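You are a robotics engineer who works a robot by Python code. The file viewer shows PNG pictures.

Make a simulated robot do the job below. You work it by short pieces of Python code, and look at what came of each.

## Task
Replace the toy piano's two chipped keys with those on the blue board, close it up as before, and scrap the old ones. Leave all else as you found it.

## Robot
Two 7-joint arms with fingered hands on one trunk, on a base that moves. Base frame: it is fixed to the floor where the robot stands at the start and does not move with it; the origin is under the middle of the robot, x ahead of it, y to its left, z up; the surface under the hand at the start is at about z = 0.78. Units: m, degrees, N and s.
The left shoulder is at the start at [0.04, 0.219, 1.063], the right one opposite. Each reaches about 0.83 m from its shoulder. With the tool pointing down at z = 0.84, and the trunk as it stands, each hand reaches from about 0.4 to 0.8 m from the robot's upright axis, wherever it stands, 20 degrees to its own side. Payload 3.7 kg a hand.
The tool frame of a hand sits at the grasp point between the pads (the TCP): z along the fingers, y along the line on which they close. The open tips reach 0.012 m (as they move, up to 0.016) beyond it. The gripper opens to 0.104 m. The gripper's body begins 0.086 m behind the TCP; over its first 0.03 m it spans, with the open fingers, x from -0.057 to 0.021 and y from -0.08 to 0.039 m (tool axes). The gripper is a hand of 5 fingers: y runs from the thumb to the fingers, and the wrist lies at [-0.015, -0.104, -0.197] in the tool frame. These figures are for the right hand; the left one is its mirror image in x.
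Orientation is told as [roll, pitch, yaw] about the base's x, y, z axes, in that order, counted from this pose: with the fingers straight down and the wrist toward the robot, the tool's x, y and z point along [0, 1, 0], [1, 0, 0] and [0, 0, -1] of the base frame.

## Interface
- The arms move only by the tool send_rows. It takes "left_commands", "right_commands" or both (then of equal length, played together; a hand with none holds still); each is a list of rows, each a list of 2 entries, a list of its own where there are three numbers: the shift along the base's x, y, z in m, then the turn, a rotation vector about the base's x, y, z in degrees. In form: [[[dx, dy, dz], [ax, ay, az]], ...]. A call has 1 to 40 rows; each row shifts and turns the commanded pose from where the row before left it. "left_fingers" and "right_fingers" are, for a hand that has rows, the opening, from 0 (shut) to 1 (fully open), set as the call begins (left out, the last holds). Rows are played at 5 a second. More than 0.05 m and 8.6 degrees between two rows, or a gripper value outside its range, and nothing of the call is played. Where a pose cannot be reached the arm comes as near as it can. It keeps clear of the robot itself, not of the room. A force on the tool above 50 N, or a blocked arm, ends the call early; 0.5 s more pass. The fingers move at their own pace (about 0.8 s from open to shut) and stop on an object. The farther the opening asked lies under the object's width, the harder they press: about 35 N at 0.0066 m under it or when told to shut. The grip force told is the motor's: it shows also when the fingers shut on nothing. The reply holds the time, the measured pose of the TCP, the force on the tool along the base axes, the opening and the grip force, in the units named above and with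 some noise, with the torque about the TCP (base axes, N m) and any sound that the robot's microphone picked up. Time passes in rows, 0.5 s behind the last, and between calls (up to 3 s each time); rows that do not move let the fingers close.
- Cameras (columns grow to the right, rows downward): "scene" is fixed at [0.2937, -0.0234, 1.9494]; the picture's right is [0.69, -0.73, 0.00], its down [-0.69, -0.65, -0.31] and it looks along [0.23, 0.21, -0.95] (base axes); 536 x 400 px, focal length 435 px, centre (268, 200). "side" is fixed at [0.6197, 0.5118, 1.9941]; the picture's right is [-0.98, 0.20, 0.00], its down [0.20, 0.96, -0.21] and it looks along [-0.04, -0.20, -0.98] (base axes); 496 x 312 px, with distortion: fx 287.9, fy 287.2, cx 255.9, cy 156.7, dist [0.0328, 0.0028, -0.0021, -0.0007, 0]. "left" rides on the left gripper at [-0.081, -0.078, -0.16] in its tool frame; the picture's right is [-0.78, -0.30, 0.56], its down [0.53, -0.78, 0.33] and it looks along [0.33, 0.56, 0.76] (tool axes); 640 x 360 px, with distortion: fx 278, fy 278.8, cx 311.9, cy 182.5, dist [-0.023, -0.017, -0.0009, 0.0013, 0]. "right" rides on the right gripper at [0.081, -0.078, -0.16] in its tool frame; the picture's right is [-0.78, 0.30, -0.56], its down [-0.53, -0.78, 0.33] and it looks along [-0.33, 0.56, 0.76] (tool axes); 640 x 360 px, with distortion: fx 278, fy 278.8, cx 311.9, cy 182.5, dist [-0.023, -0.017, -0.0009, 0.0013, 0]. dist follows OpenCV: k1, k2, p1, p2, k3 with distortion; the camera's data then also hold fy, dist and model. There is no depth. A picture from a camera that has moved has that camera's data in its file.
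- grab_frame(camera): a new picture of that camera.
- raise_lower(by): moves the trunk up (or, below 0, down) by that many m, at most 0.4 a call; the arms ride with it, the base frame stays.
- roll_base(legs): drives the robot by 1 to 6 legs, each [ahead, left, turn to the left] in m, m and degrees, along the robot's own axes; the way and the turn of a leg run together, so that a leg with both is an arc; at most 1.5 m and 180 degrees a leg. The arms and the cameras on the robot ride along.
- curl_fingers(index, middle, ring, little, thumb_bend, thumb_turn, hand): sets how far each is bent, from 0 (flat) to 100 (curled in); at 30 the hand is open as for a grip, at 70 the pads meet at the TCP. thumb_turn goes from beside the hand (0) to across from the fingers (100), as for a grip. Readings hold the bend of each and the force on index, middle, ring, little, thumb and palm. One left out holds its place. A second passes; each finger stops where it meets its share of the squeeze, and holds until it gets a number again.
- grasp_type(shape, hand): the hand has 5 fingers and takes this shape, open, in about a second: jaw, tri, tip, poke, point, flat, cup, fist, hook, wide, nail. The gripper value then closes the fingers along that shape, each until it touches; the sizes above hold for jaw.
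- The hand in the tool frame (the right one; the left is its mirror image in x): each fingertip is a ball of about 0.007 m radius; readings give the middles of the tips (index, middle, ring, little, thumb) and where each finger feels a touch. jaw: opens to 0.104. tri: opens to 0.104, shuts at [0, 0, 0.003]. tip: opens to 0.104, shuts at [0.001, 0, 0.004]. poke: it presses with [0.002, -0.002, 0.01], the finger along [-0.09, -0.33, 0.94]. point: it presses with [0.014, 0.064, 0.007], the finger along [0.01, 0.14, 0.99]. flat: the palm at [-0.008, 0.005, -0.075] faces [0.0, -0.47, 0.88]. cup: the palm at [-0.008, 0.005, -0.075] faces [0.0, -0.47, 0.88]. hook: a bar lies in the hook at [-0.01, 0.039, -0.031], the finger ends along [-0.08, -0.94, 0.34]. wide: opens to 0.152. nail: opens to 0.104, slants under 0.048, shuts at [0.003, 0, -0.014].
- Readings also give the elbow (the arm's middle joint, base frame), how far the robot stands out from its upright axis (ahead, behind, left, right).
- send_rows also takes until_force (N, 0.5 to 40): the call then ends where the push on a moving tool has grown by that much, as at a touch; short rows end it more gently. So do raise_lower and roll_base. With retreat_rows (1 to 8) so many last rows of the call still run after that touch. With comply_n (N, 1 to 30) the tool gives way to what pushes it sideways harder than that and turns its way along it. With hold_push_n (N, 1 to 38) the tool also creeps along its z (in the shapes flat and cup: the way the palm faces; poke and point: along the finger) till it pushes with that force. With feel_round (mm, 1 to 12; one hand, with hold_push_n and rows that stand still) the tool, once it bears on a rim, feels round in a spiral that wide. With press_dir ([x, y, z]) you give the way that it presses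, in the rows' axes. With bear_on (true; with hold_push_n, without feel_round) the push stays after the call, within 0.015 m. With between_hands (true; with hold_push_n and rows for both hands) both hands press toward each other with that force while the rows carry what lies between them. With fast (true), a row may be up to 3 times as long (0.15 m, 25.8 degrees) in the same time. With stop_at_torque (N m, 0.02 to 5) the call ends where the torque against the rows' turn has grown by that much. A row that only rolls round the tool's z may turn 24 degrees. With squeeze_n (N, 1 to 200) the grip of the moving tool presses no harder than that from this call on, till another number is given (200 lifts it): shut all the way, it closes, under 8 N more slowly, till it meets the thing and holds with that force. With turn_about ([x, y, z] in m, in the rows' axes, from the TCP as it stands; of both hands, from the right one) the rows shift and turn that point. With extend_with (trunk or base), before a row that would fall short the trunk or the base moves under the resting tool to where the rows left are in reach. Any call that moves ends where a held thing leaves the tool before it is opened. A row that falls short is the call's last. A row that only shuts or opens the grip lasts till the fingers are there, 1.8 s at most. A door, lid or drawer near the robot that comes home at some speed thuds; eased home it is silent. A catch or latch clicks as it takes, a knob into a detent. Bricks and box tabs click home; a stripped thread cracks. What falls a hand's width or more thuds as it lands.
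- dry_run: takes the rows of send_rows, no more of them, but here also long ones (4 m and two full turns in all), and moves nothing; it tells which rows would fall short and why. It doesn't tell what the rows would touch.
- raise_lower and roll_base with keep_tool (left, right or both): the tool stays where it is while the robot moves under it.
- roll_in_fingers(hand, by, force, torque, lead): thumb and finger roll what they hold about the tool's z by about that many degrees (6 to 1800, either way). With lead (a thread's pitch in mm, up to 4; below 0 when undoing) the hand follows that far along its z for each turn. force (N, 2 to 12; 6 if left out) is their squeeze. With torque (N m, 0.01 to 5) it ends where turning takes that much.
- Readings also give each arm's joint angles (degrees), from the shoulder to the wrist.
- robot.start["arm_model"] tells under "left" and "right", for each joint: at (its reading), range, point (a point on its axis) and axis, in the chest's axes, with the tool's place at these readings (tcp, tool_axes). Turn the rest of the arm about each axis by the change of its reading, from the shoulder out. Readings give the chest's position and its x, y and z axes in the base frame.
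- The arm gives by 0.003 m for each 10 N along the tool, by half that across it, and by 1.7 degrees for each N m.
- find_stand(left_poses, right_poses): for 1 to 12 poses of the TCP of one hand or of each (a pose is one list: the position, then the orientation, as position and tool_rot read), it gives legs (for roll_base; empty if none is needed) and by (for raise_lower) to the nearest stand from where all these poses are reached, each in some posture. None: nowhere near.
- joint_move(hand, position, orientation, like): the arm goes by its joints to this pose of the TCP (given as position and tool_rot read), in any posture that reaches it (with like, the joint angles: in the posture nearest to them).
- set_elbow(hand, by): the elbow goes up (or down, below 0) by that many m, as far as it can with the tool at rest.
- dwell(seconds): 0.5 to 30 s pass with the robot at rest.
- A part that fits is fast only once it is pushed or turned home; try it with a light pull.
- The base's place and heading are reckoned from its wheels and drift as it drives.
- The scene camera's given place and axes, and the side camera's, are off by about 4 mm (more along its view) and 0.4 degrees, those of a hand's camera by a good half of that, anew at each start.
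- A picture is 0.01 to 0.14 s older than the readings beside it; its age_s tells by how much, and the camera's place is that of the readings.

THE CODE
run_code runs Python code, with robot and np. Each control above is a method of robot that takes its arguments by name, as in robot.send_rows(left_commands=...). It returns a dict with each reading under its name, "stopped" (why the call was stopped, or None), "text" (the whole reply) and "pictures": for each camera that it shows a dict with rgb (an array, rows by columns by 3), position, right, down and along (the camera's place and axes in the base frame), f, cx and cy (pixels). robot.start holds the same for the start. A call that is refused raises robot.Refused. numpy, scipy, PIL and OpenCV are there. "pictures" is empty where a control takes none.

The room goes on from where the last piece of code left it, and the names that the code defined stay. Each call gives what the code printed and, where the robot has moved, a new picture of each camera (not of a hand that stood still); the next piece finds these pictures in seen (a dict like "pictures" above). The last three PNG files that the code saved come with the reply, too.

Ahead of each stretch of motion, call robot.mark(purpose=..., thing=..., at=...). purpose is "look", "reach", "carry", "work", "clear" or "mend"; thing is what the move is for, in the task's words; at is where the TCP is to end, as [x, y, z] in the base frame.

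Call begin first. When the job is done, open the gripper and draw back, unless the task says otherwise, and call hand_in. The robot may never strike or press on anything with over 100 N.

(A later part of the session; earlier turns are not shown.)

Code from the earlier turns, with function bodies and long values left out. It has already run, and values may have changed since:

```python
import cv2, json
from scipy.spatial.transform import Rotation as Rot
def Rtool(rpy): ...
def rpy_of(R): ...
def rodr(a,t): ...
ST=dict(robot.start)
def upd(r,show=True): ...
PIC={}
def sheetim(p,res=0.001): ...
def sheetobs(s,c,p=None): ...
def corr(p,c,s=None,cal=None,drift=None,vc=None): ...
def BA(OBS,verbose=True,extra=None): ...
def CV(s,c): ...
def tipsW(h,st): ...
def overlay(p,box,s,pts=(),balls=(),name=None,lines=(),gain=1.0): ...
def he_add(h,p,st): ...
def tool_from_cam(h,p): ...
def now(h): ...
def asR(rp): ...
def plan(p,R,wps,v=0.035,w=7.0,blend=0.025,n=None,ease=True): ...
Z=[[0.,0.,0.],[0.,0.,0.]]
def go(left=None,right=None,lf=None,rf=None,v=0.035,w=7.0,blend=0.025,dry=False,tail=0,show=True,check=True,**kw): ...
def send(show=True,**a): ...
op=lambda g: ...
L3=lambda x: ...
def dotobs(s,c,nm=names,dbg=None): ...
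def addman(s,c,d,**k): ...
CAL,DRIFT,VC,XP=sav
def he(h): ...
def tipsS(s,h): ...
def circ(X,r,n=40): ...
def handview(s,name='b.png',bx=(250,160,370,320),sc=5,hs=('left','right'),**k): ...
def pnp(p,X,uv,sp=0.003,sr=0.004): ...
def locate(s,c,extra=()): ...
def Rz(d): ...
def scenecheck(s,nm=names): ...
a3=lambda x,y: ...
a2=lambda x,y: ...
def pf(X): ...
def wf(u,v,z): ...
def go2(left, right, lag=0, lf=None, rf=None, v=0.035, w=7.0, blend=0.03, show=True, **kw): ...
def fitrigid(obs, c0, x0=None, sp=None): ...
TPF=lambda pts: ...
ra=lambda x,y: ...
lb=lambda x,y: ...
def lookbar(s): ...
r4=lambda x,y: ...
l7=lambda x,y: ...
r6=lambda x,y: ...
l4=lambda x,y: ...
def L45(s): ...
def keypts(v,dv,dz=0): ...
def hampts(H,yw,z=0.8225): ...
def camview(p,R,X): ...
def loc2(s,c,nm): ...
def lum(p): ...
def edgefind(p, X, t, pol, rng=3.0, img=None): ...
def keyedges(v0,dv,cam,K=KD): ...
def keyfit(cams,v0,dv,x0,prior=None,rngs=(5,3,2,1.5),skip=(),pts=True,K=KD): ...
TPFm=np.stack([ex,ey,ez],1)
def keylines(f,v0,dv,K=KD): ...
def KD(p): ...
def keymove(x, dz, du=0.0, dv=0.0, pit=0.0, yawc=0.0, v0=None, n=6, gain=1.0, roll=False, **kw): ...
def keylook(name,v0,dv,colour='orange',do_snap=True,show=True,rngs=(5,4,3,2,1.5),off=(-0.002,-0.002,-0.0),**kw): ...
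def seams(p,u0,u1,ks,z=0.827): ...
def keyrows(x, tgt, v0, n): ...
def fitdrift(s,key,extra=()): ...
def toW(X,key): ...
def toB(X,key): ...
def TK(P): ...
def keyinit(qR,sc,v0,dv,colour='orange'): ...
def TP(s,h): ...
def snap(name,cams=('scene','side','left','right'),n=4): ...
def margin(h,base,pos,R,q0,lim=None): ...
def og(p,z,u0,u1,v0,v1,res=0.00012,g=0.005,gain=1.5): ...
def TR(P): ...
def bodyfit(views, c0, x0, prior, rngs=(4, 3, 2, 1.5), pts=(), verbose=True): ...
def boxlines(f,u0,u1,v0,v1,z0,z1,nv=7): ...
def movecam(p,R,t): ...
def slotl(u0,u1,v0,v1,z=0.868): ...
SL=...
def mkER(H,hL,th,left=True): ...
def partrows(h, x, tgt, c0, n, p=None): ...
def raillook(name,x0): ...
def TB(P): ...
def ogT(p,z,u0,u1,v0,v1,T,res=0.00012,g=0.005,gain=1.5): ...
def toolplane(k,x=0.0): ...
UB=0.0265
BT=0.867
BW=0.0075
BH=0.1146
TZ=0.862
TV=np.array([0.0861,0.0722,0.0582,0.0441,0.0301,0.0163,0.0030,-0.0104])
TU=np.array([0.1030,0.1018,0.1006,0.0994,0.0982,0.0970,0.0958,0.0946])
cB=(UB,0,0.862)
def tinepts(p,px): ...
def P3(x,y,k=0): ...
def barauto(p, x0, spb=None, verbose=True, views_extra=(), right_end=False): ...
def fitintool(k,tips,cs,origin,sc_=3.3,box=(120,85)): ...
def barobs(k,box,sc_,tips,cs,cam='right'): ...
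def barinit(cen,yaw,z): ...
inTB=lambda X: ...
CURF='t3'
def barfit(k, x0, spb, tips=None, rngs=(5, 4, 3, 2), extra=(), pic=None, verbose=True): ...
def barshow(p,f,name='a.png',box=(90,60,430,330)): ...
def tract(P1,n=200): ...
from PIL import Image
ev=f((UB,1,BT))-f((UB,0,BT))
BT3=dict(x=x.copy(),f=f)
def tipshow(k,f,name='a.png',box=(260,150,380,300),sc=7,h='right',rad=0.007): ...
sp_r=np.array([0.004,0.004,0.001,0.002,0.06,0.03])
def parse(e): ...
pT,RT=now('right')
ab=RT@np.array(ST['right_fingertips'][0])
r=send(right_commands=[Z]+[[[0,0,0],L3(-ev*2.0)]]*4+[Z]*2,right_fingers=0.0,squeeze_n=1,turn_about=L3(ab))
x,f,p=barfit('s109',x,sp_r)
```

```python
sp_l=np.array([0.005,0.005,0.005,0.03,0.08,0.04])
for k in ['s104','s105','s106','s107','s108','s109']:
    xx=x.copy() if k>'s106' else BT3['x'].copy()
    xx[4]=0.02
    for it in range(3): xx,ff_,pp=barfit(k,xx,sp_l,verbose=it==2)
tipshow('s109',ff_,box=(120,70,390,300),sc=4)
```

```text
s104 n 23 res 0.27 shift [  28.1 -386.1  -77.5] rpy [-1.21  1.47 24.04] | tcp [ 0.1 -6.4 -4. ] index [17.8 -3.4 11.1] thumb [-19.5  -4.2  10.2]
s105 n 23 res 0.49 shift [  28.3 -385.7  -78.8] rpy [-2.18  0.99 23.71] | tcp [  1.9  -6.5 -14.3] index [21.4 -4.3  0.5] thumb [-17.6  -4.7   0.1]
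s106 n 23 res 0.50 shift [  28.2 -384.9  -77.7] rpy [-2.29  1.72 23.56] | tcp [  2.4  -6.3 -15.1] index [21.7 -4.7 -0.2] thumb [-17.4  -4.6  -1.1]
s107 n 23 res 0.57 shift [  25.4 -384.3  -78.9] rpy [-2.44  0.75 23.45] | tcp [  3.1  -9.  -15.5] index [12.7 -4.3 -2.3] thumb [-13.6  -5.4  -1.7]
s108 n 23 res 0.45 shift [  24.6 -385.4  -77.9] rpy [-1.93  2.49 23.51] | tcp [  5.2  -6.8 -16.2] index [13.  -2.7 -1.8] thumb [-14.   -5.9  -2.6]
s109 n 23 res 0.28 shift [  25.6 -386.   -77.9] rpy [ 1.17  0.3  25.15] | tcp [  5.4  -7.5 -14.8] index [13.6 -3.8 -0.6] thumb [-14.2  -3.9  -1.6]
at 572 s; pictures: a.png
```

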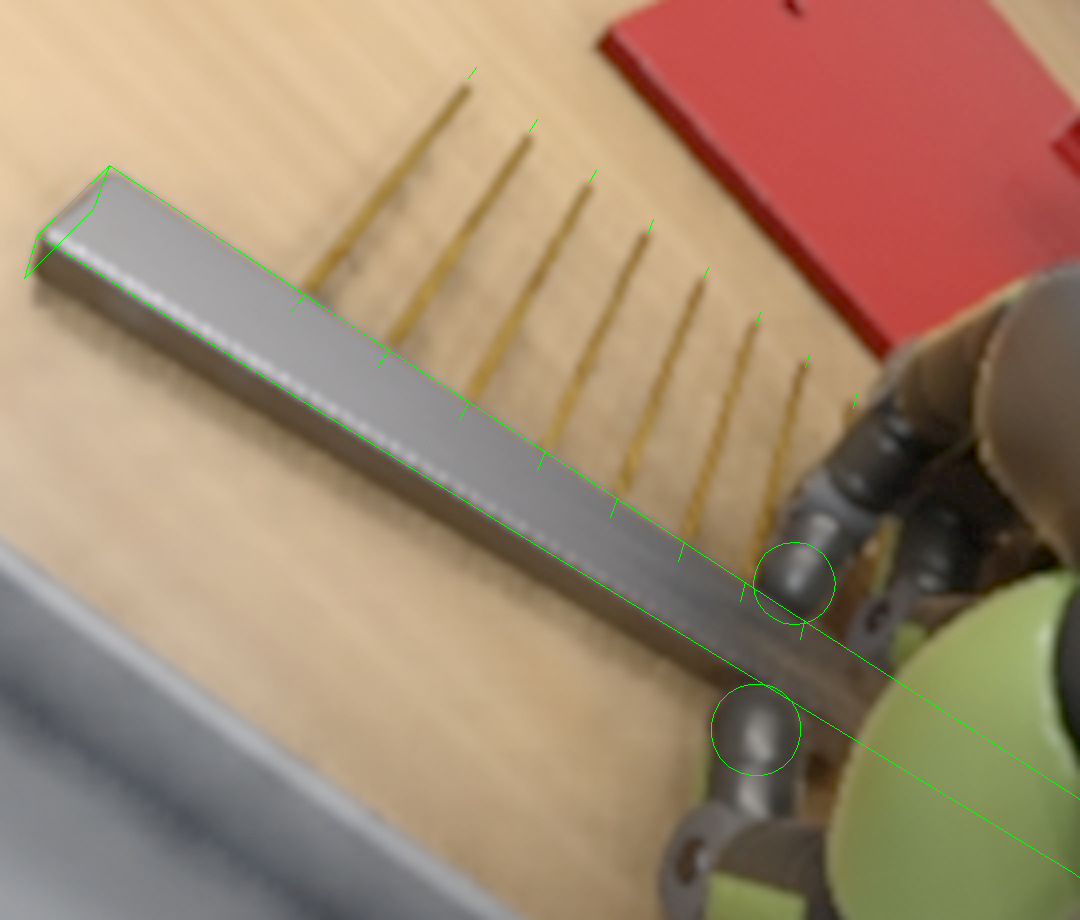

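```python
pT,RT=now('right');ab=RT@np.array([0.003,-0.004,-0.012])
r=send(right_commands=[[[0,0,0],L3(ev*1.6)]]*4+[Z]*3,right_fingers=op(0.0185),squeeze_n=10,hold_push_n=5,turn_about=L3(ab))
print(ST['right_fingertips'],r.get('right_touch'),r.get('right_mean force'))
def hts(h='right'):
    p_=np.array(ST[h+'_position']);R_=Rtool(ST[h+'_tool_rot']);ft=np.array(ST[h+'_fingertips'])
    print('ball z',((p_+ft[[0,4]]@R_.T)[:,2]*1e3).round(1),'touch z',[None if t is None else round(float((p_+R_@np.array(t))[2]*1e3),1) for t in (ST[h+'_touch'][0],ST[h+'_touch'][4])])
hts()
snap('s110')
x,f,p=barfit('s110',x,sp_r)
```

```text
t 573.5 stopped: None
  left [0.5492, 0.4713, 0.9519] [0.2, -0.1, -35.1] F [0.2, -0.4, -0.4] T [-0.03, 0.03, 0.0] gap 0.0255 gf 0.0 ff [0.1, 0.0, 0.0, 0.0, 0.1, 0.1] 
     q [-44.1, 111.0, 49.9, 103.5, 114.9, -54.2, -16.4] el [0.192, 0.6344, 1.146]
  right [0.686, -0.1348, 0.7739] [-0.2, -1.6, 29.6] F [-2.4, -1.5, 4.4] T [0.08, -0.07, 0.01] gap 0.0147 gf 0.1 ff [6.6, 0.0, 0.0, 0.0, 1.8, 0.0] 
     q [81.4, 66.5, -96.1, 97.5, -105.0, 38.8, -165.2] el [0.3626, -0.3642, 1.0358]
  > left_mean force: [0.16, -0.14, 0.08]
  > right_mean force: [-2.14, -0.01, 4.77]
  > right_touch: [[0.0058, 0.0102, -0.0082], -, -, -, [0.0016, -0.0105, -0.0132]]
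  > right joints allow a turn about the tool's z of: [350.0, 0.0]
  > stops so far: 1
[[0.0035, 0.0129, -0.0128], [-0.0093, -0.0023, -0.0487], [-0.0248, -0.0072, -0.057], [-0.037, -0.008, -0.0642], [0.0017, -0.0165, -0.0156]] [[0.0058, 0.0102, -0.0082], None, None, None, [0.0016, -0.0105, -0.0132]] [-2.14, -0.01, 4.77]
ball z [787. 789.] touch z [782.4, 786.8]
s110 n 23 res 0.70 shift [  27.  -384.2  -77.4] rpy [-0.42 -0.79 24.28] | tcp [  2.5  -7.6 -16.1] index [15.2 -4.1 -3.1] thumb [-14.2  -6.1  -0.8]
at 574 s; pictures: scene, right, side
```

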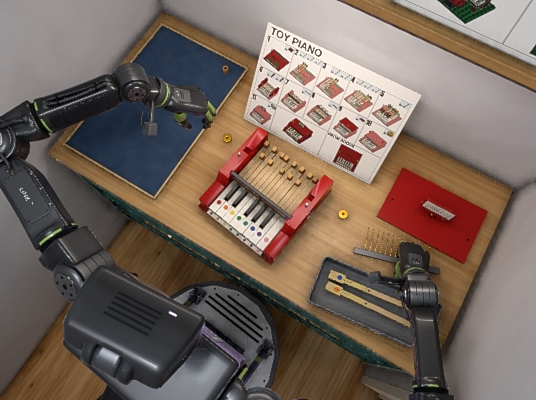

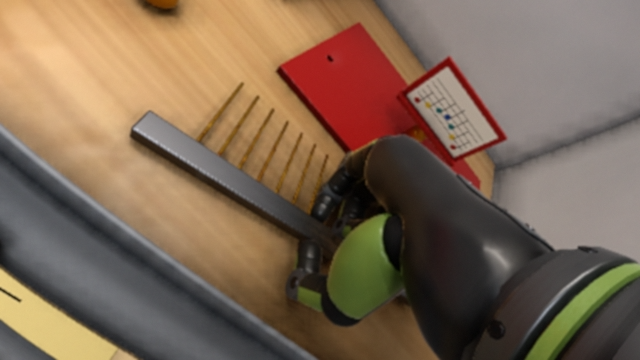

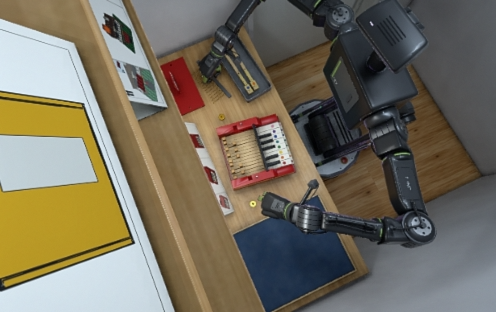

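```python
r=send(right_commands=[Z]*5,right_fingers=0.0,squeeze_n=11,hold_push_n=5);hts()
snap('s111');x1,f,p=barfit('s111',x,sp_r)
r=send(right_commands=[[[0,0,d_],[0,0,0]] for d_ in (0.0006,0.001,0.0012,0.0012,0.001,0.0006)]+[Z]*4);hts()
print(ST['right_fingertips'])
snap('s112');x=x1.copy();x[2]+=0.003
for it in range(2): x,f,p=barfit('s112',x,sp_l)
tipshow('s112',f,box=(120,70,390,300),sc=4)
```

```text
t 574.9 stopped: None
  left [0.5495, 0.4713, 0.9518] [0.2, 0.0, -35.1] F [0.3, -0.2, 0.0] T [0.04, -0.05, 0.01] gap 0.0255 gf 0.0 ff [0.0, 0.0, 0.1, 0.0, 0.1, 0.1] 
     q [-44.1, 111.0, 49.9, 103.5, 114.9, -54.2, -16.4] el [0.192, 0.6344, 1.146]
  right [0.6865, -0.1347, 0.7736] [-0.3, -1.8, 29.7] F [-1.2, -0.2, 3.7] T [0.06, -0.11, 0.12] gap 0.0105 gf 10.9 ff [17.9, 0.0, 0.0, 0.1, 14.4, 0.0] 
     q [81.4, 66.5, -96.1, 97.5, -104.9, 38.6, -165.4] el [0.3626, -0.3642, 1.0358]
  > left_mean force: [0.07, 0.16, 0.18]
  > right_mean force: [-1.27, 0.13, 4.19]
  > right_touch: [[0.0015, 0.0078, -0.0107], -, -, -, [0.0024, -0.0094, -0.0137]]
  > right joints allow a turn about the tool's z of: [350.0, 0.0]
  > stops so far: 1
ball z [787.8 787.5] touch z [784.5, 787.0]
s111 n 23 res 0.42 shift [  27.8 -384.3  -78.7] rpy [-0.53 -1.45 23.99] | tcp [  1.6  -7.2 -15.7] index [12.9 -3.4 -1.7] thumb [-12.6  -4.3  -1.4]
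t 577.0 stopped: None
  left [0.5505, 0.4705, 0.9517] [0.2, 0.0, -35.1] F [0.0, 0.3, 0.8] T [0.01, 0.02, -0.02] gap 0.0255 gf 0.0 ff [0.0, 0.1, 0.0, 0.0, 0.1, 0.1] 
     q [-44.0, 110.9, 49.9, 103.6, 114.9, -54.2, -16.3] el [0.1915, 0.632, 1.141]
  right [0.688, -0.1364, 0.7744] [-0.1, -1.6, 29.5] F [-0.2, -0.3, -1.7] T [0.03, -0.03, -0.02] gap 0.0091 gf 10.7 ff [10.6, 0.0, 0.1, 0.0, 13.7, 0.0] 
     q [81.7, 66.6, -95.9, 97.6, -104.7, 39.3, -165.4] el [0.3655, -0.3659, 1.0398]
  > left_mean force: [0.09, 0.13, -0.04]
  > right_mean force: [0.04, -0.06, -2.58]
  > right_touch: [[0.0033, 0.0076, -0.0118], -, -, -, [0.0027, -0.0085, -0.0124]]
  > right joints allow a turn about the tool's z of: [340.0, 0.0]
  > stops so far: 1
ball z [788.3 788.4] touch z [786.4, 786.6]
[[0.003, 0.0126, -0.0136], [-0.0088, -0.0035, -0.0582], [-0.0252, -0.0045, -0.0658], [-0.0368, -0.0056, -0.0708], [0.0032, -0.014, -0.0144]]
s112 n 23 res 0.50 shift [  29.4 -384.5  -76.3] rpy [ 1.2   0.47 23.43] | tcp [  1.6  -7.9 -15.1] index [13.6 -4.3 -1.2] thumb [-13.   -4.6  -1.3]
s112 n 23 res 0.34 shift [  29.3 -384.8  -76.2] rpy [ 1.56  1.12 23.66] | tcp [  1.8  -7.8 -15.2] index [13.7 -4.1 -1.1] thumb [-12.9  -4.4  -1.5]
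at 577 s; pictures: scene, right, side, a.png
```

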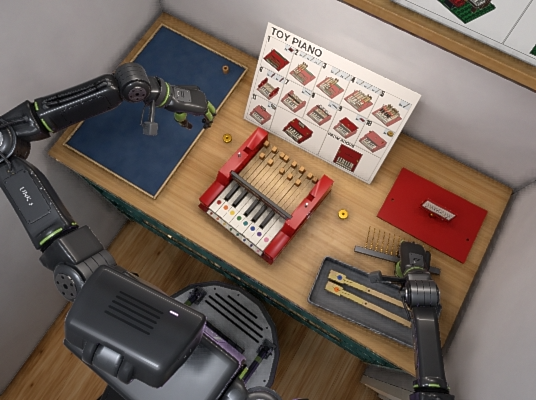

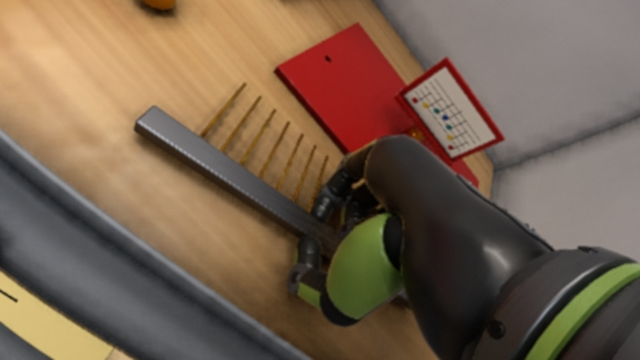

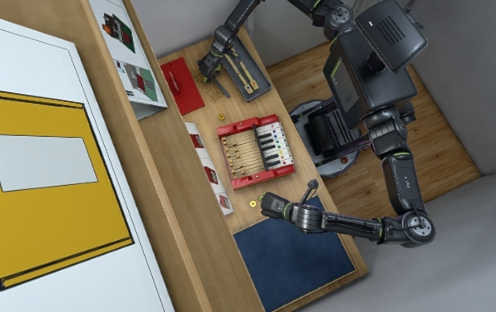

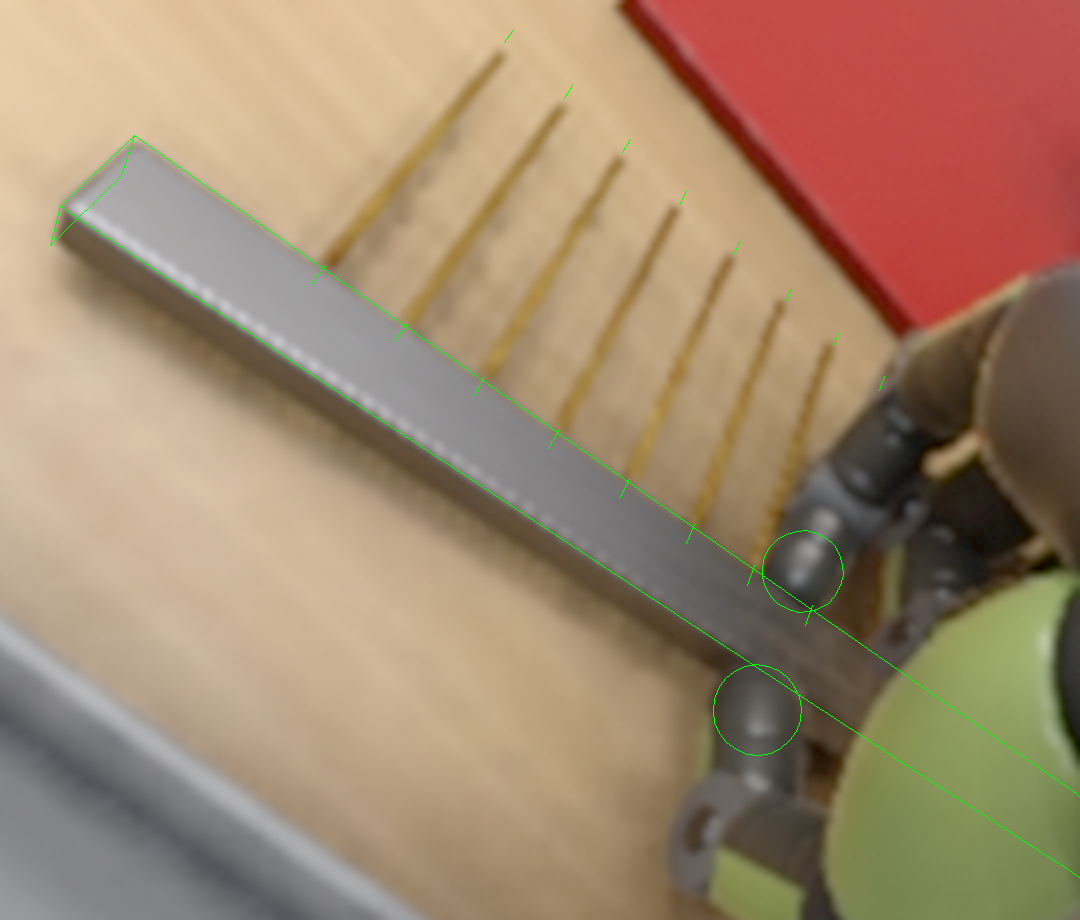

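```python
def inhand(k,x):
    pT,RT=TP(k,'right');Rb_=Rot.from_rotvec(TPFm@x[3:]).as_matrix()@TPFm;C=wf(*cB)+TPFm@x[:3]
    return RT.T@(C-pT),RT.T@Rb_
def fromhand(k,H):
    pT,RT=TP(k,'right');C=pT+RT@H[0];Rb_=RT@H[1]@TPFm.T
    return np.r_[TPFm.T@(C-wf(*cB)),TPFm.T@Rot.from_matrix(Rb_).as_rotvec()]
sp_h=np.array([0.003,0.003,0.003,0.03,0.05,0.03])
def track(k,H,n=3):
    xx=fromhand(k,H)
    for it in range(n): xx,ff_,pp=barfit(k,xx,sp_h,verbose=it==n-1)
    H2=inhand(k,xx);print('  in hand',(H2[0]*1e3).round(2),'turned',(H[1].T@Rot.from_matrix(H2[1]@H[1].T).as_rotvec(degrees=True)).round(2))
    return xx,ff_,pp,H2
H112=inhand('s112',x)
r=send(right_commands=[[[0,0,d_],[0,0,0]] for d_ in (0.001,0.0015,0.002,0.0015,0.001)]+[Z]*2);hts()
snap('s113');x,f,p,H113=track('s113',H112)
r=upd(robot.dwell(seconds=1.5),True);hts()
snap('s114');x,f,p,H114=track('s114',H113)
A=np.hstack([cv2.resize(np.clip(PIC[k]['right']['rgb'][90:290,120:350],0,255).astype(np.uint8),None,fx=2.5,fy=2.5,interpolation=cv2.INTER_CUBIC) for k in('s112','s113')]+[cv2.resize(np.clip(128+4*(PIC['s114']['right']['rgb'].astype(float)-PIC['s113']['right']['rgb'])[90:290,120:350],0,255).astype(np.uint8),None,fx=2.5,fy=2.5,interpolation=cv2.INTER_CUBIC)])
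Image.fromarray(A).save('a.png')
```

```text
t 578.5 stopped: None
  left [0.5505, 0.4705, 0.9516] [0.2, 0.0, -35.1] F [-0.3, 0.0, -0.1] T [-0.02, 0.03, -0.01] gap 0.0255 gf 0.1 ff [0.0, 0.1, 0.1, 0.1, 0.0, 0.0] 
     q [-44.0, 110.9, 49.9, 103.6, 114.9, -54.2, -16.3] el [0.1915, 0.632, 1.141]
  right [0.6856, -0.1361, 0.7823] [-0.3, -1.4, 29.5] F [0.7, 0.4, -2.4] T [-0.02, 0.02, -0.01] gap 0.009 gf 10.7 ff [10.8, 0.0, 0.0, 0.1, 12.2, 0.1] 
     q [82.5, 66.8, -95.4, 98.1, -104.2, 40.5, -165.5] el [0.3608, -0.3657, 1.0383]
  > left_mean force: [-0.79, -0.36, -0.03]
  > right_mean force: [-0.01, -0.1, -3.01]
  > right_touch: [[0.0029, 0.0074, -0.0132], -, -, -, [0.0014, -0.0077, -0.0116]]
  > right joints allow a turn about the tool's z of: [340.0, 0.0]
  > stops so far: 1
ball z [795.  798.5] touch z [795.7, 793.7]
s113 n 23 res 0.16 shift [  28.7 -385.2  -68.4] rpy [ 0.1   8.42 22.88] | tcp [  3.7  -7.4 -15.7] index [13.3 -3.9 -1.4] thumb [-13.1  -4.9  -1.8]
  in hand [  7.42  -1.63 -11.17] turned [-1.49  7.23 -0.88]
t 580.0 stopped: None
  left [0.5505, 0.4705, 0.9516] [0.2, 0.0, -35.1] F [-0.3, -0.3, -0.5] T [-0.02, 0.02, 0.01] gap 0.0255 gf 0.1 ff [0.1, 0.0, 0.1, 0.1, 0.0, 0.0] 
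     q [-44.0, 110.9, 49.9, 103.6, 114.9, -54.2, -16.3] el [0.1915, 0.632, 1.141]
  right [0.6856, -0.1362, 0.7822] [-0.3, -1.4, 29.5] F [0.0, -0.4, -3.4] T [0.02, 0.01, -0.01] gap 0.009 gf 10.8 ff [10.7, 0.0, 0.1, 0.1, 12.3, 0.0] 
     q [82.4, 66.8, -95.4, 98.1, -104.2, 40.5, -165.5] el [0.3608, -0.3657, 1.0383]
  > left_mean force: [0.05, 0.19, 0.06]
  > right_mean force: [0.23, 0.18, -3.05]
  > right_touch: [[0.003, 0.0078, -0.0132], -, -, -, [0.0032, -0.0078, -0.0118]]
  > stops so far: 1
ball z [794.9 798.4] touch z [795.6, 793.8]
s114 n 23 res 0.16 shift [  28.7 -385.3  -68.6] rpy [ 0.17  8.22 22.9 ] | tcp [  3.7  -7.4 -15.7] index [13.3 -3.9 -1.5] thumb [-13.1  -4.9  -1.8]
  in hand [  7.45  -1.6  -11.22] turned [ 0.06 -0.21  0.04]
at 580 s; pictures: scene, right, side, a.png
```

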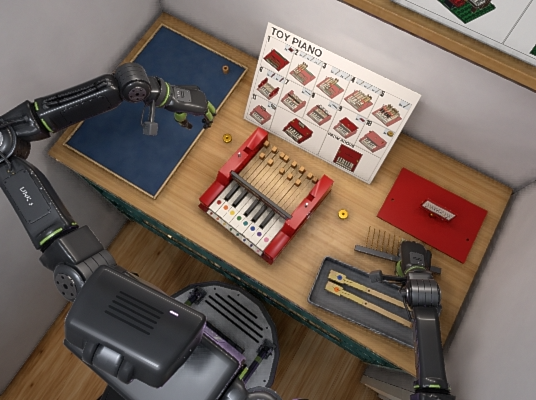

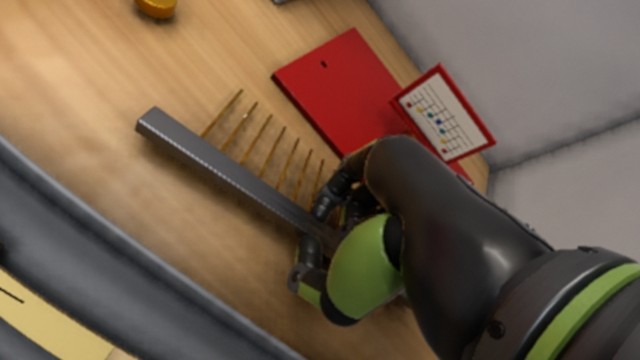

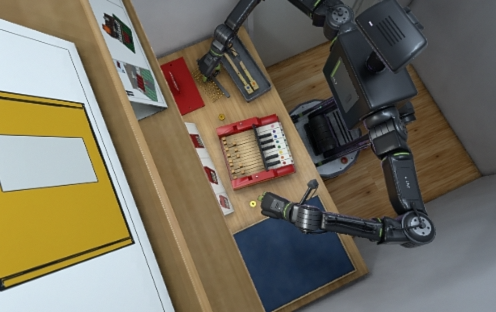

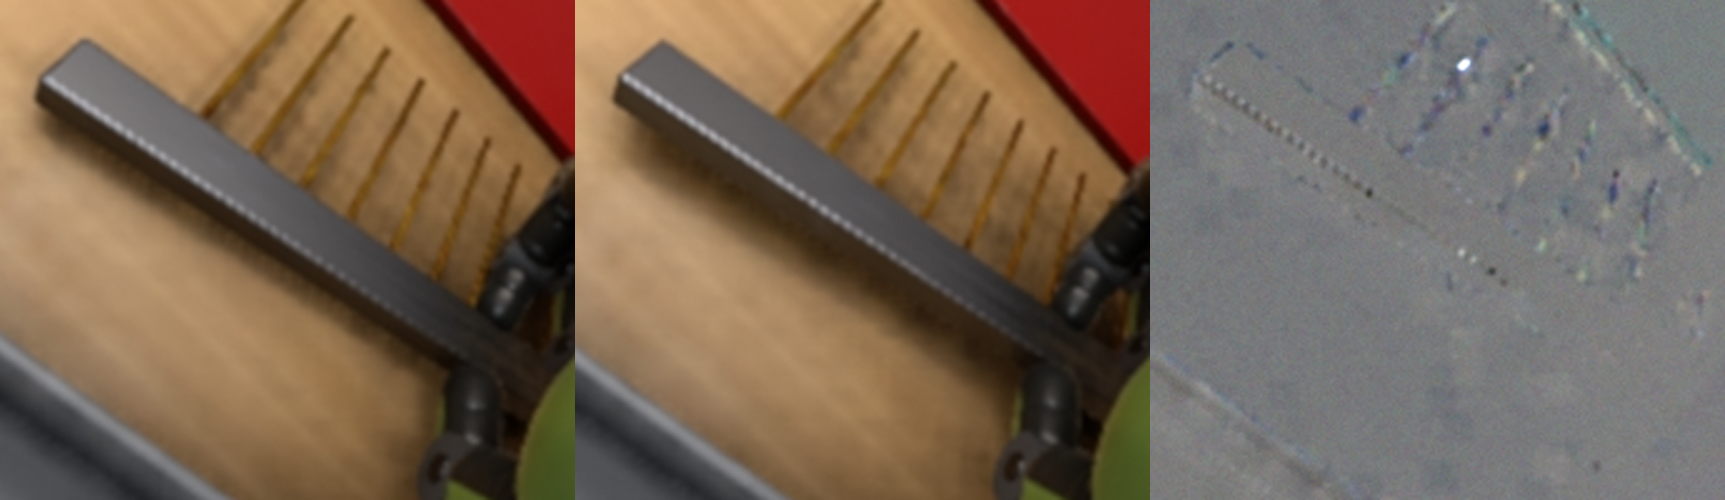

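```python
pT,RT=now('right');ab=RT@H114[0]
r=send(right_commands=[[[0,0,d_],L3(-ev*a_)] for d_,a_ in ((0.0005,0.5),(0.001,1.2),(0.001,1.5),(0.001,1.2),(0.0005,0.6))]+[Z]*2,turn_about=L3(ab));hts()
snap('s115');x,f,p,H115=track('s115',H114)
print(ST['right_fingertips'],'tine tip z',f((TU[0],TV[0],TZ))[2],'ends',f((UB,BH,BT-0.01))[2],f((UB,-BH,BT-0.01))[2])
tipshow('s115',f,box=(120,70,390,300),sc=4)
```

```text
t 581.5 stopped: None
  left [0.5505, 0.4705, 0.9516] [0.2, 0.0, -35.1] F [-0.5, -0.5, -0.6] T [0.0, 0.0, -0.02] gap 0.0255 gf 0.1 ff [0.1, 0.0, 0.1, 0.1, 0.1, 0.1] 
     q [-44.1, 110.9, 49.9, 103.6, 114.9, -54.2, -16.3] el [0.1915, 0.632, 1.141]
  right [0.6888, -0.1362, 0.7868] [-0.1, -6.3, 29.5] F [0.2, 0.6, -2.4] T [-0.05, 0.0, 0.01] gap 0.0086 gf 10.7 ff [11.0, 0.0, 0.0, 0.1, 13.1, 0.0] 
     q [80.9, 69.3, -94.9, 100.4, -107.3, 35.0, -163.6] el [0.3512, -0.3739, 1.0374]
  > left_mean force: [0.04, -0.15, 0.48]
  > right_mean force: [0.17, 0.55, -2.63]
  > right_touch: [[0.0032, 0.0085, -0.013], -, -, -, [0.0039, -0.008, -0.0114]]
  > right joints allow a turn about the tool's z of: [350.0, 0.0]
  > stops so far: 1
ball z [800.4 800.6] touch z [800.6, 797.2]
s115 n 23 res 0.25 shift [  29.2 -384.   -64.8] rpy [-0.14  5.16 26.79] | tcp [  3.4  -7.  -15.3] index [12.8 -4.3 -0.7] thumb [-12.6  -4.3  -2.9]
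  in hand [  6.88  -1.54 -10.79] turned [-0.78  1.86  3.83]
[[0.0031, 0.012, -0.0124], [-0.0088, -0.0035, -0.0582], [-0.0252, -0.0045, -0.0658], [-0.0368, -0.0056, -0.0708], [0.0021, -0.0133, -0.0154]] tine tip z 0.7900741715219671 ends 0.7918978834993269 0.792461656019582
at 582 s; pictures: scene, right, side, a.png
```

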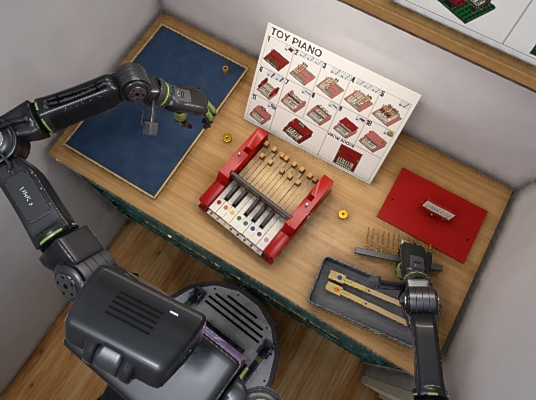

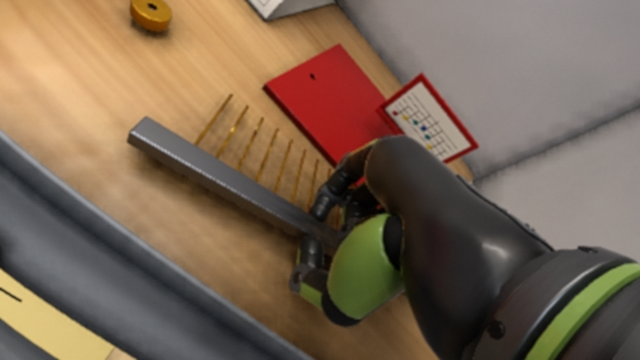

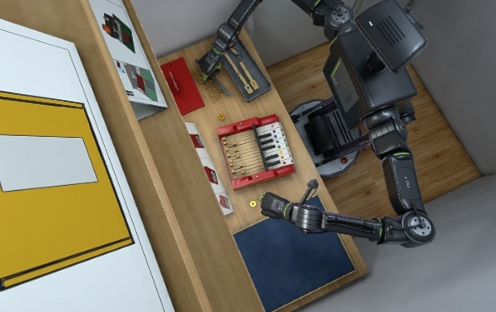

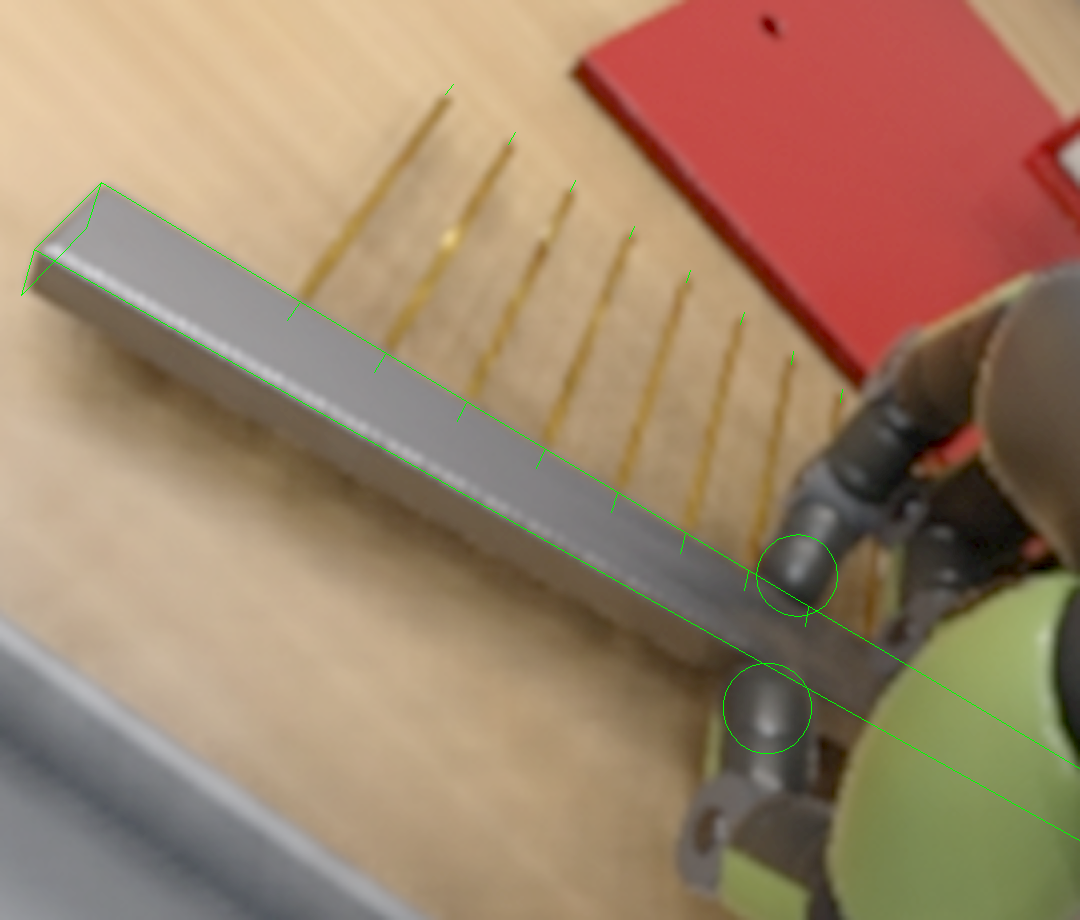

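```python
def handfor(H,C,yaw,roll=0.0):
    Rb_=Rz(yaw)@rodr([0,1.,0],np.radians(roll)) if False else Rot.from_euler('zy',[0,0]).as_matrix()
    Rb_=Rot.from_euler('ZY',[yaw,roll],degrees=True).as_matrix()
    RT=Rb_@H[1].T;pT=np.array(C)-RT@H[0]
    return toB(pT,CURF),rodr([0,0,1.],-DRIFT[CURF][2])@RT
print(DRIFT[CURF],TPFm.round(3))
C0=wf(*cB)+TPFm@x[:3];print(C0,wf(*cB),pf(C0))
for C,yw,ro in ((C0,31.7,5.1),((0.664,-0.085,0.83),22,2),((0.64,-0.03,0.895),12,0),(wf(UB,-0.17,0.908),6,0),(wf(UB,-0.03,0.905),4.95,0),(wf(UB,0,0.885),4.95,0),(wf(*cB),4.95,0)):
    P_,R_=handfor(H115,C,yw,ro);print(P_.round(4),np.round(rpy_of(R_),1))
W1=[handfor(H115,C,yw,ro) for C,yw,ro in (((0.676,-0.122,0.815),29,3),((0.660,-0.085,0.85),21,1),((0.645,-0.04,0.895),13,0),(wf(UB,-0.17,0.908),6,0),(wf(UB,-0.03,0.905),4.95,0),(wf(UB,0,0.885),4.95,0),(wf(*cB),4.95,0))]
go(right=W1,v=0.02,w=3,dry=True)
print(ST['right_joint angles'])
```

```text
[-0.0007 -0.0007  0.0001] [[ 0.996 -0.086  0.   ]
 [ 0.086  0.996  0.   ]
 [ 0.     0.     1.   ]]
[ 0.6812 -0.1313  0.7972] [0.619  0.2487 0.862 ] [ 0.0557 -0.384   0.7972]
[ 0.6876 -0.1353  0.7866] [ 0.1 -6.4 29.5]
[ 0.6702 -0.0897  0.8196] [ 0.2 -9.5 19.8]
[ 0.6455 -0.0355  0.8847] [  0.3 -11.5   9.8]
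[0.6385 0.0734 0.8977] [  0.3 -11.5   3.8]
[0.6263 0.2128 0.8947] [  0.3 -11.5   2.7]
[0.6237 0.2427 0.8747] [  0.3 -11.5   2.7]
[0.6237 0.2427 0.8517] [  0.3 -11.5   2.7]
26 every row is in reach
right fingertips at the last pose, as now bent (base frame): [[0.633, 0.246, 0.867], [0.609, 0.234, 0.909], [0.607, 0.216, 0.916], [0.606, 0.204, 0.921], [0.607, 0.243, 0.865]]
[80.9, 69.3, -94.9, 100.4, -107.3, 35.0, -163.6]
at 582 s; pictures: scene, side
```

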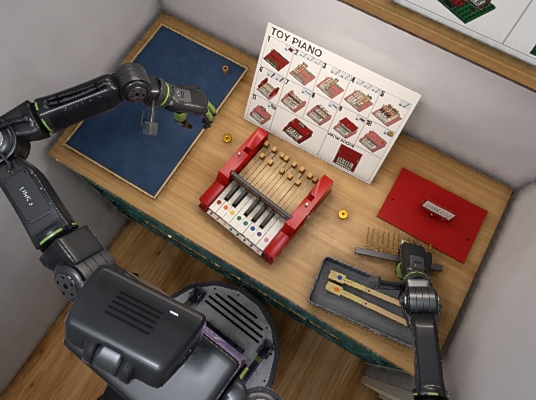

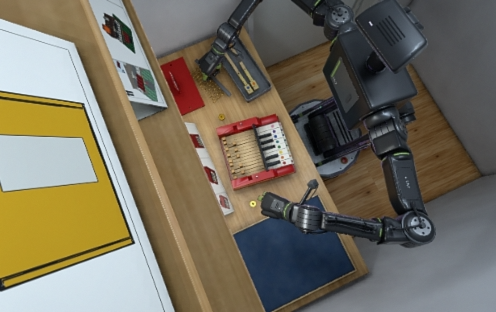

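```python
Pf,Rf=handfor(H115,wf(*cB),4.95,0)
robot.mark(purpose='carry',thing='tine bar',at=L3(Pf))
W1=[handfor(H115,C,yw,ro) for C,yw,ro in (((0.674,-0.12,0.81),28,3),((0.657,-0.08,0.828),18,0.5))]
r=go(right=W1,v=0.009,w=1.7,tail=1);hts()
snap('s116');x,f,p,H116=track('s116',H115)
print(ST['right_fingertips'])
tipshow('s116',f,box=(120,70,390,300),sc=4)
```

```text
t 584.3 stopped: None
  left [0.5504, 0.4706, 0.9516] [0.2, 0.0, -35.1] F [0.0, -0.7, -0.4] T [0.03, -0.02, 0.01] gap 0.0255 gf 0.0 ff [0.0, 0.0, 0.1, 0.1, 0.1, 0.0] 
     q [-44.1, 110.9, 49.9, 103.6, 114.9, -54.2, -16.3] el [0.194, 0.633, 1.1426]
  right [0.6632, -0.0852, 0.8178] [0.1, -11.1, 15.6] F [0.0, -0.7, -2.9] T [-0.03, 0.02, 0.01] gap 0.0086 gf 11.0 ff [11.1, 0.0, 0.0, 0.1, 13.1, 0.1] 
     q [77.8, 68.0, -89.2, 117.2, -138.6, 50.2, -121.6] el [0.3563, -0.3698, 1.0345]
  > right_touch: [[0.0033, 0.0077, -0.0131], -, -, -, [0.0032, -0.008, -0.0121]]
  > right joints allow a turn about the tool's z of: [320.0, -20.0]
  > stops so far: 1
ball z [832.3 830.4] touch z [832.1, 828.1]
s116 n 18 res 0.21 shift [   8.5 -332.2  -33.5] rpy [ 0.28  0.47 13.56] | tcp [  3.5  -7.  -15.2] index [12.8 -4.3 -0.6] thumb [-12.6  -4.1  -2.8]
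  in hand [  6.8   -1.65 -10.74] turned [0.45 0.19 0.66]
[[0.0031, 0.012, -0.0124], [-0.0088, -0.0035, -0.0582], [-0.0252, -0.0045, -0.0658], [-0.0368, -0.0056, -0.0708], [0.0021, -0.0133, -0.0154]]
at 584 s; pictures: scene, right, side, a.png
```

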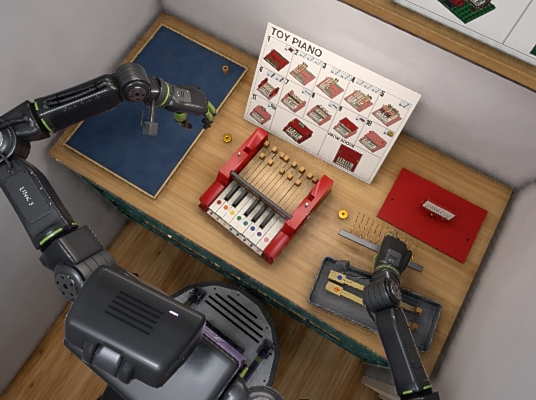

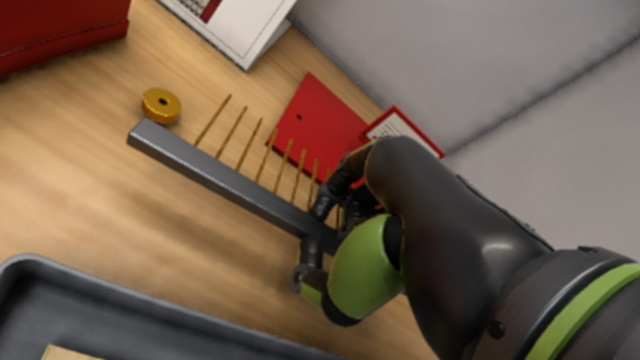

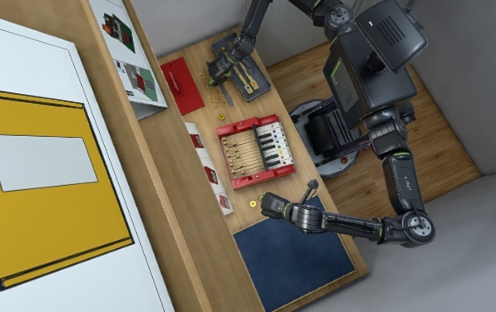

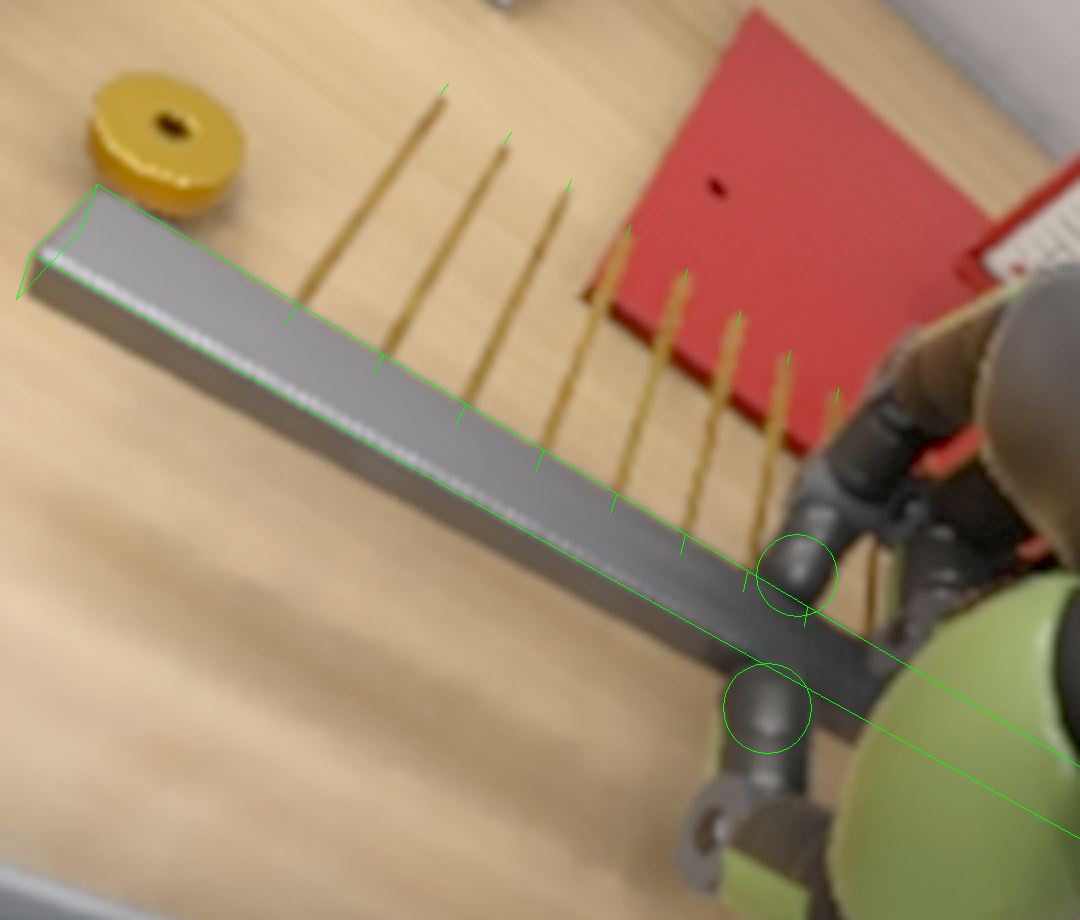

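```python
W1=[handfor(H116,C,yw,ro) for C,yw,ro in (((0.646,-0.045,0.897),12,0),(wf(UB,-0.17,0.908),5.5,0),(wf(UB,-0.025,0.905),4.95,0),(wf(UB,0,0.885),4.95,0))]
r=go(right=W1,v=0.0125,w=1.7,tail=1,blend=0.03);hts()
snap('s117');x,f,p,H117=track('s117',H116)
print(ST['right_fingertips'])
tipshow('s117',f,box=(90,60,400,300),sc=3)
```

```text
t 591.9 stopped: None
  left [0.5511, 0.4714, 0.9505] [0.1, 0.0, -35.1] F [-0.4, -0.3, -1.0] T [0.0, 0.02, -0.04] gap 0.0255 gf 0.2 ff [0.0, 0.0, 0.0, 0.0, 0.0, 0.0] 
     q [-44.2, 110.9, 49.7, 104.0, 114.5, -53.8, -16.1] el [0.1935, 0.6316, 1.1477]
  right [0.6236, 0.2423, 0.8753] [-0.5, -12.0, 2.4] F [-0.6, -1.2, -3.0] T [-0.01, 0.01, -0.06] gap 0.0093 gf 11.3 ff [11.1, 0.0, 0.1, 0.0, 12.8, 0.0] 
     q [87.1, 5.1, -89.8, 96.4, -141.7, 95.0, -86.5] el [0.5008, -0.0698, 1.0472]
  > right_touch: [[0.0038, 0.0082, -0.0121], -, -, -, [0.0039, -0.0088, -0.0135]]
  > right joints allow a turn about the tool's z of: [90.0, -70.0]
  > stops so far: 1
ball z [890.1 886.7] touch z [888.8, 886.6]
s117 n 22 res 0.43 shift [ 1.2  0.2 19.2] rpy [ 1.38 -6.67 -0.39] | tcp [ -0.6  -8.1 -11. ] index [11.2 -4.   2.3] thumb [-16.1  -3.6   2.2]
  in hand [ 7.94  0.81 -6.28] turned [ 1.62 -6.59 -0.42]
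[[0.0041, 0.0128, -0.0124], [-0.0088, -0.0035, -0.0582], [-0.0252, -0.0045, -0.0658], [-0.0368, -0.0056, -0.0708], [0.0035, -0.0144, -0.0147]]
at 592 s; pictures: scene, right, side, a.png
```

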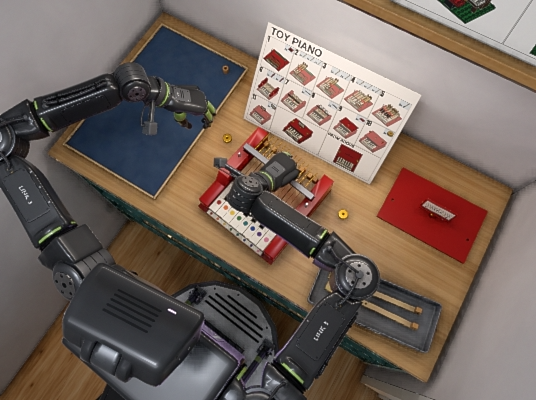

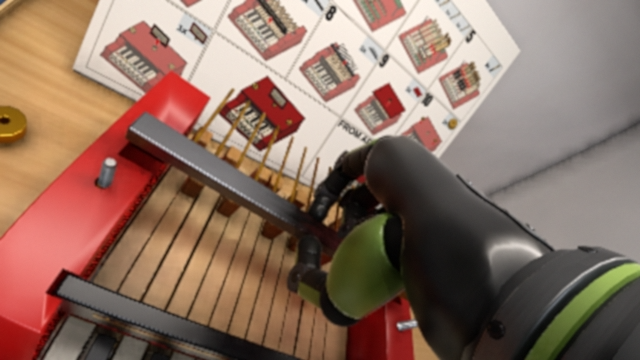

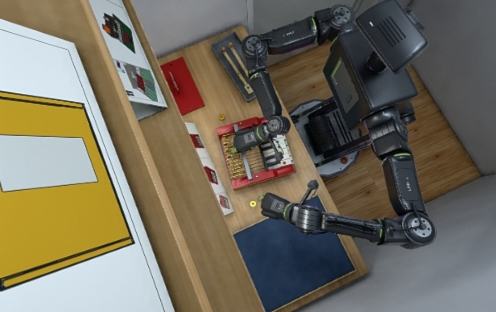

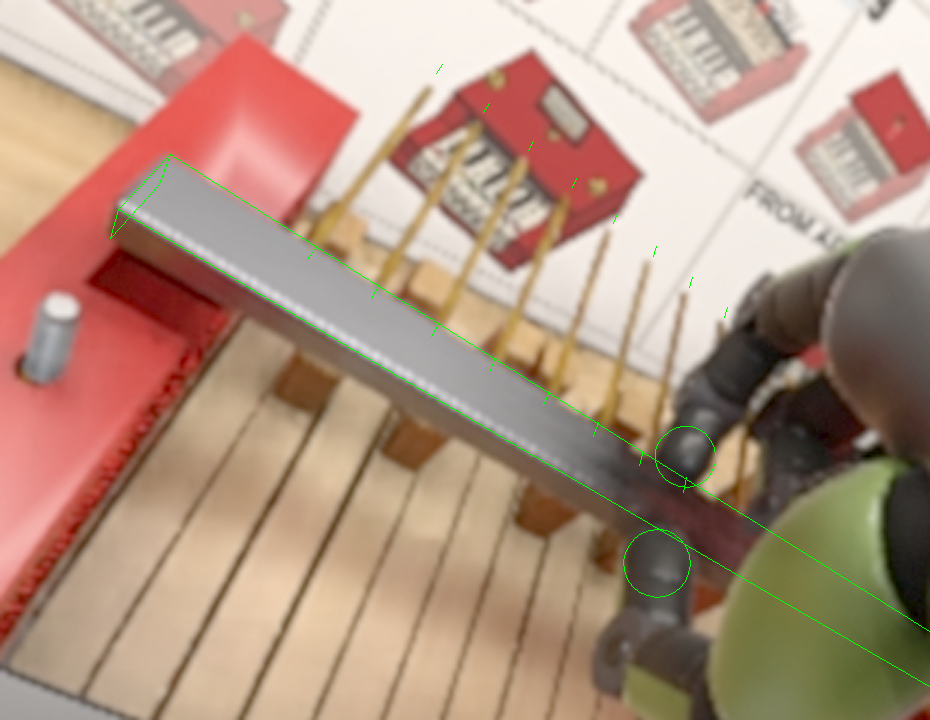

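```python
print(SL, XP.keys())
xh=fromhand('s117',H116);print((xh[:3]*1e3).round(1),np.degrees(xh[3:]).round(2))
def mkf(x,c0=cB):
    Rb_=Rot.from_rotvec(TPFm@x[3:]).as_matrix()
    return lambda X:Rb_@(wf(*X)-wf(*c0))+wf(*c0)+TPFm@x[:3]
fh=mkf(xh)
try:
    qR,dtR=loc2('s117','right',[])
except Exception as e: print('ERR',e)
def slotlines(): return [[wf(*q) for q in s_] for s_ in SL] if not isinstance(SL[0][0],np.ndarray) else SL
studs=[[wf(0,s*0.112,0.868),wf(0,s*0.112,0.886)] for s in(1,-1)]
overlay(CV('s117','right'),(70,60,440,350),3,lines=boxlines(fh,UB-BW,UB+BW,-BH,BH,BT-0.01,BT)[1::2]+[[fh((TU[i]+0.001,TV[i],TZ)),fh((TU[i]+0.005,TV[i],TZ))] for i in range(8)]+slotlines()+studs,gain=1.3,name='a.png')
overlay(CV('s117','left'),(300,0,520,200),5,lines=boxlines(fh,UB-BW,UB+BW,-BH,BH,BT-0.01,BT)+[[fh((TU[i]+0.001,TV[i],TZ)),fh((TU[i]+0.005,TV[i],TZ))] for i in range(8)]+slotlines()+studs,gain=1.3,name='b.png')
```

```text
[[array([0.5466, 0.1461, 0.868 ]), array([0.5471, 0.1394, 0.868 ]), array([0.5571, 0.1403, 0.868 ]), array([0.5565, 0.1469, 0.868 ])], [array([0.53  , 0.3379, 0.868 ]), array([0.5294, 0.3443, 0.868 ]), array([0.5394, 0.3452, 0.868 ]), array([0.5399, 0.3387, 0.868 ])], [array([0.6185, 0.1523, 0.868 ]), array([0.6202, 0.1327, 0.868 ]), array([0.6364, 0.1341, 0.868 ]), array([0.6347, 0.1537, 0.868 ])], [array([0.6019, 0.3441, 0.868 ]), array([0.6001, 0.3643, 0.868 ]), array([0.6164, 0.3657, 0.868 ]), array([0.6181, 0.3455, 0.868 ])]] dict_keys(['blue', 'green', 'lidBL', 'lidBR', 'lidFL', 'lidFR', 'nb_dot', 'no_dot', 'nutL', 'nutR', 'orange', 'pink', 'purple', 'red', 'sh0', 'sh1', 'sh10', 'sh11', 'sh12', 'sh2', 'sh3', 'sh4', 'sh5', 'sh6', 'sh7', 'sh8', 'sh9', 'teal', 'yellow'])
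[-2.1 -0.7 23.1] [-0.27 -0.08  0.1 ]
locate s117 right ['sh7', 'sh11'] [ 1.   1.3 -0.2] [ 0.02 -0.01  0.03] rms 0.04
at 592 s; pictures: a.png, b.png
```

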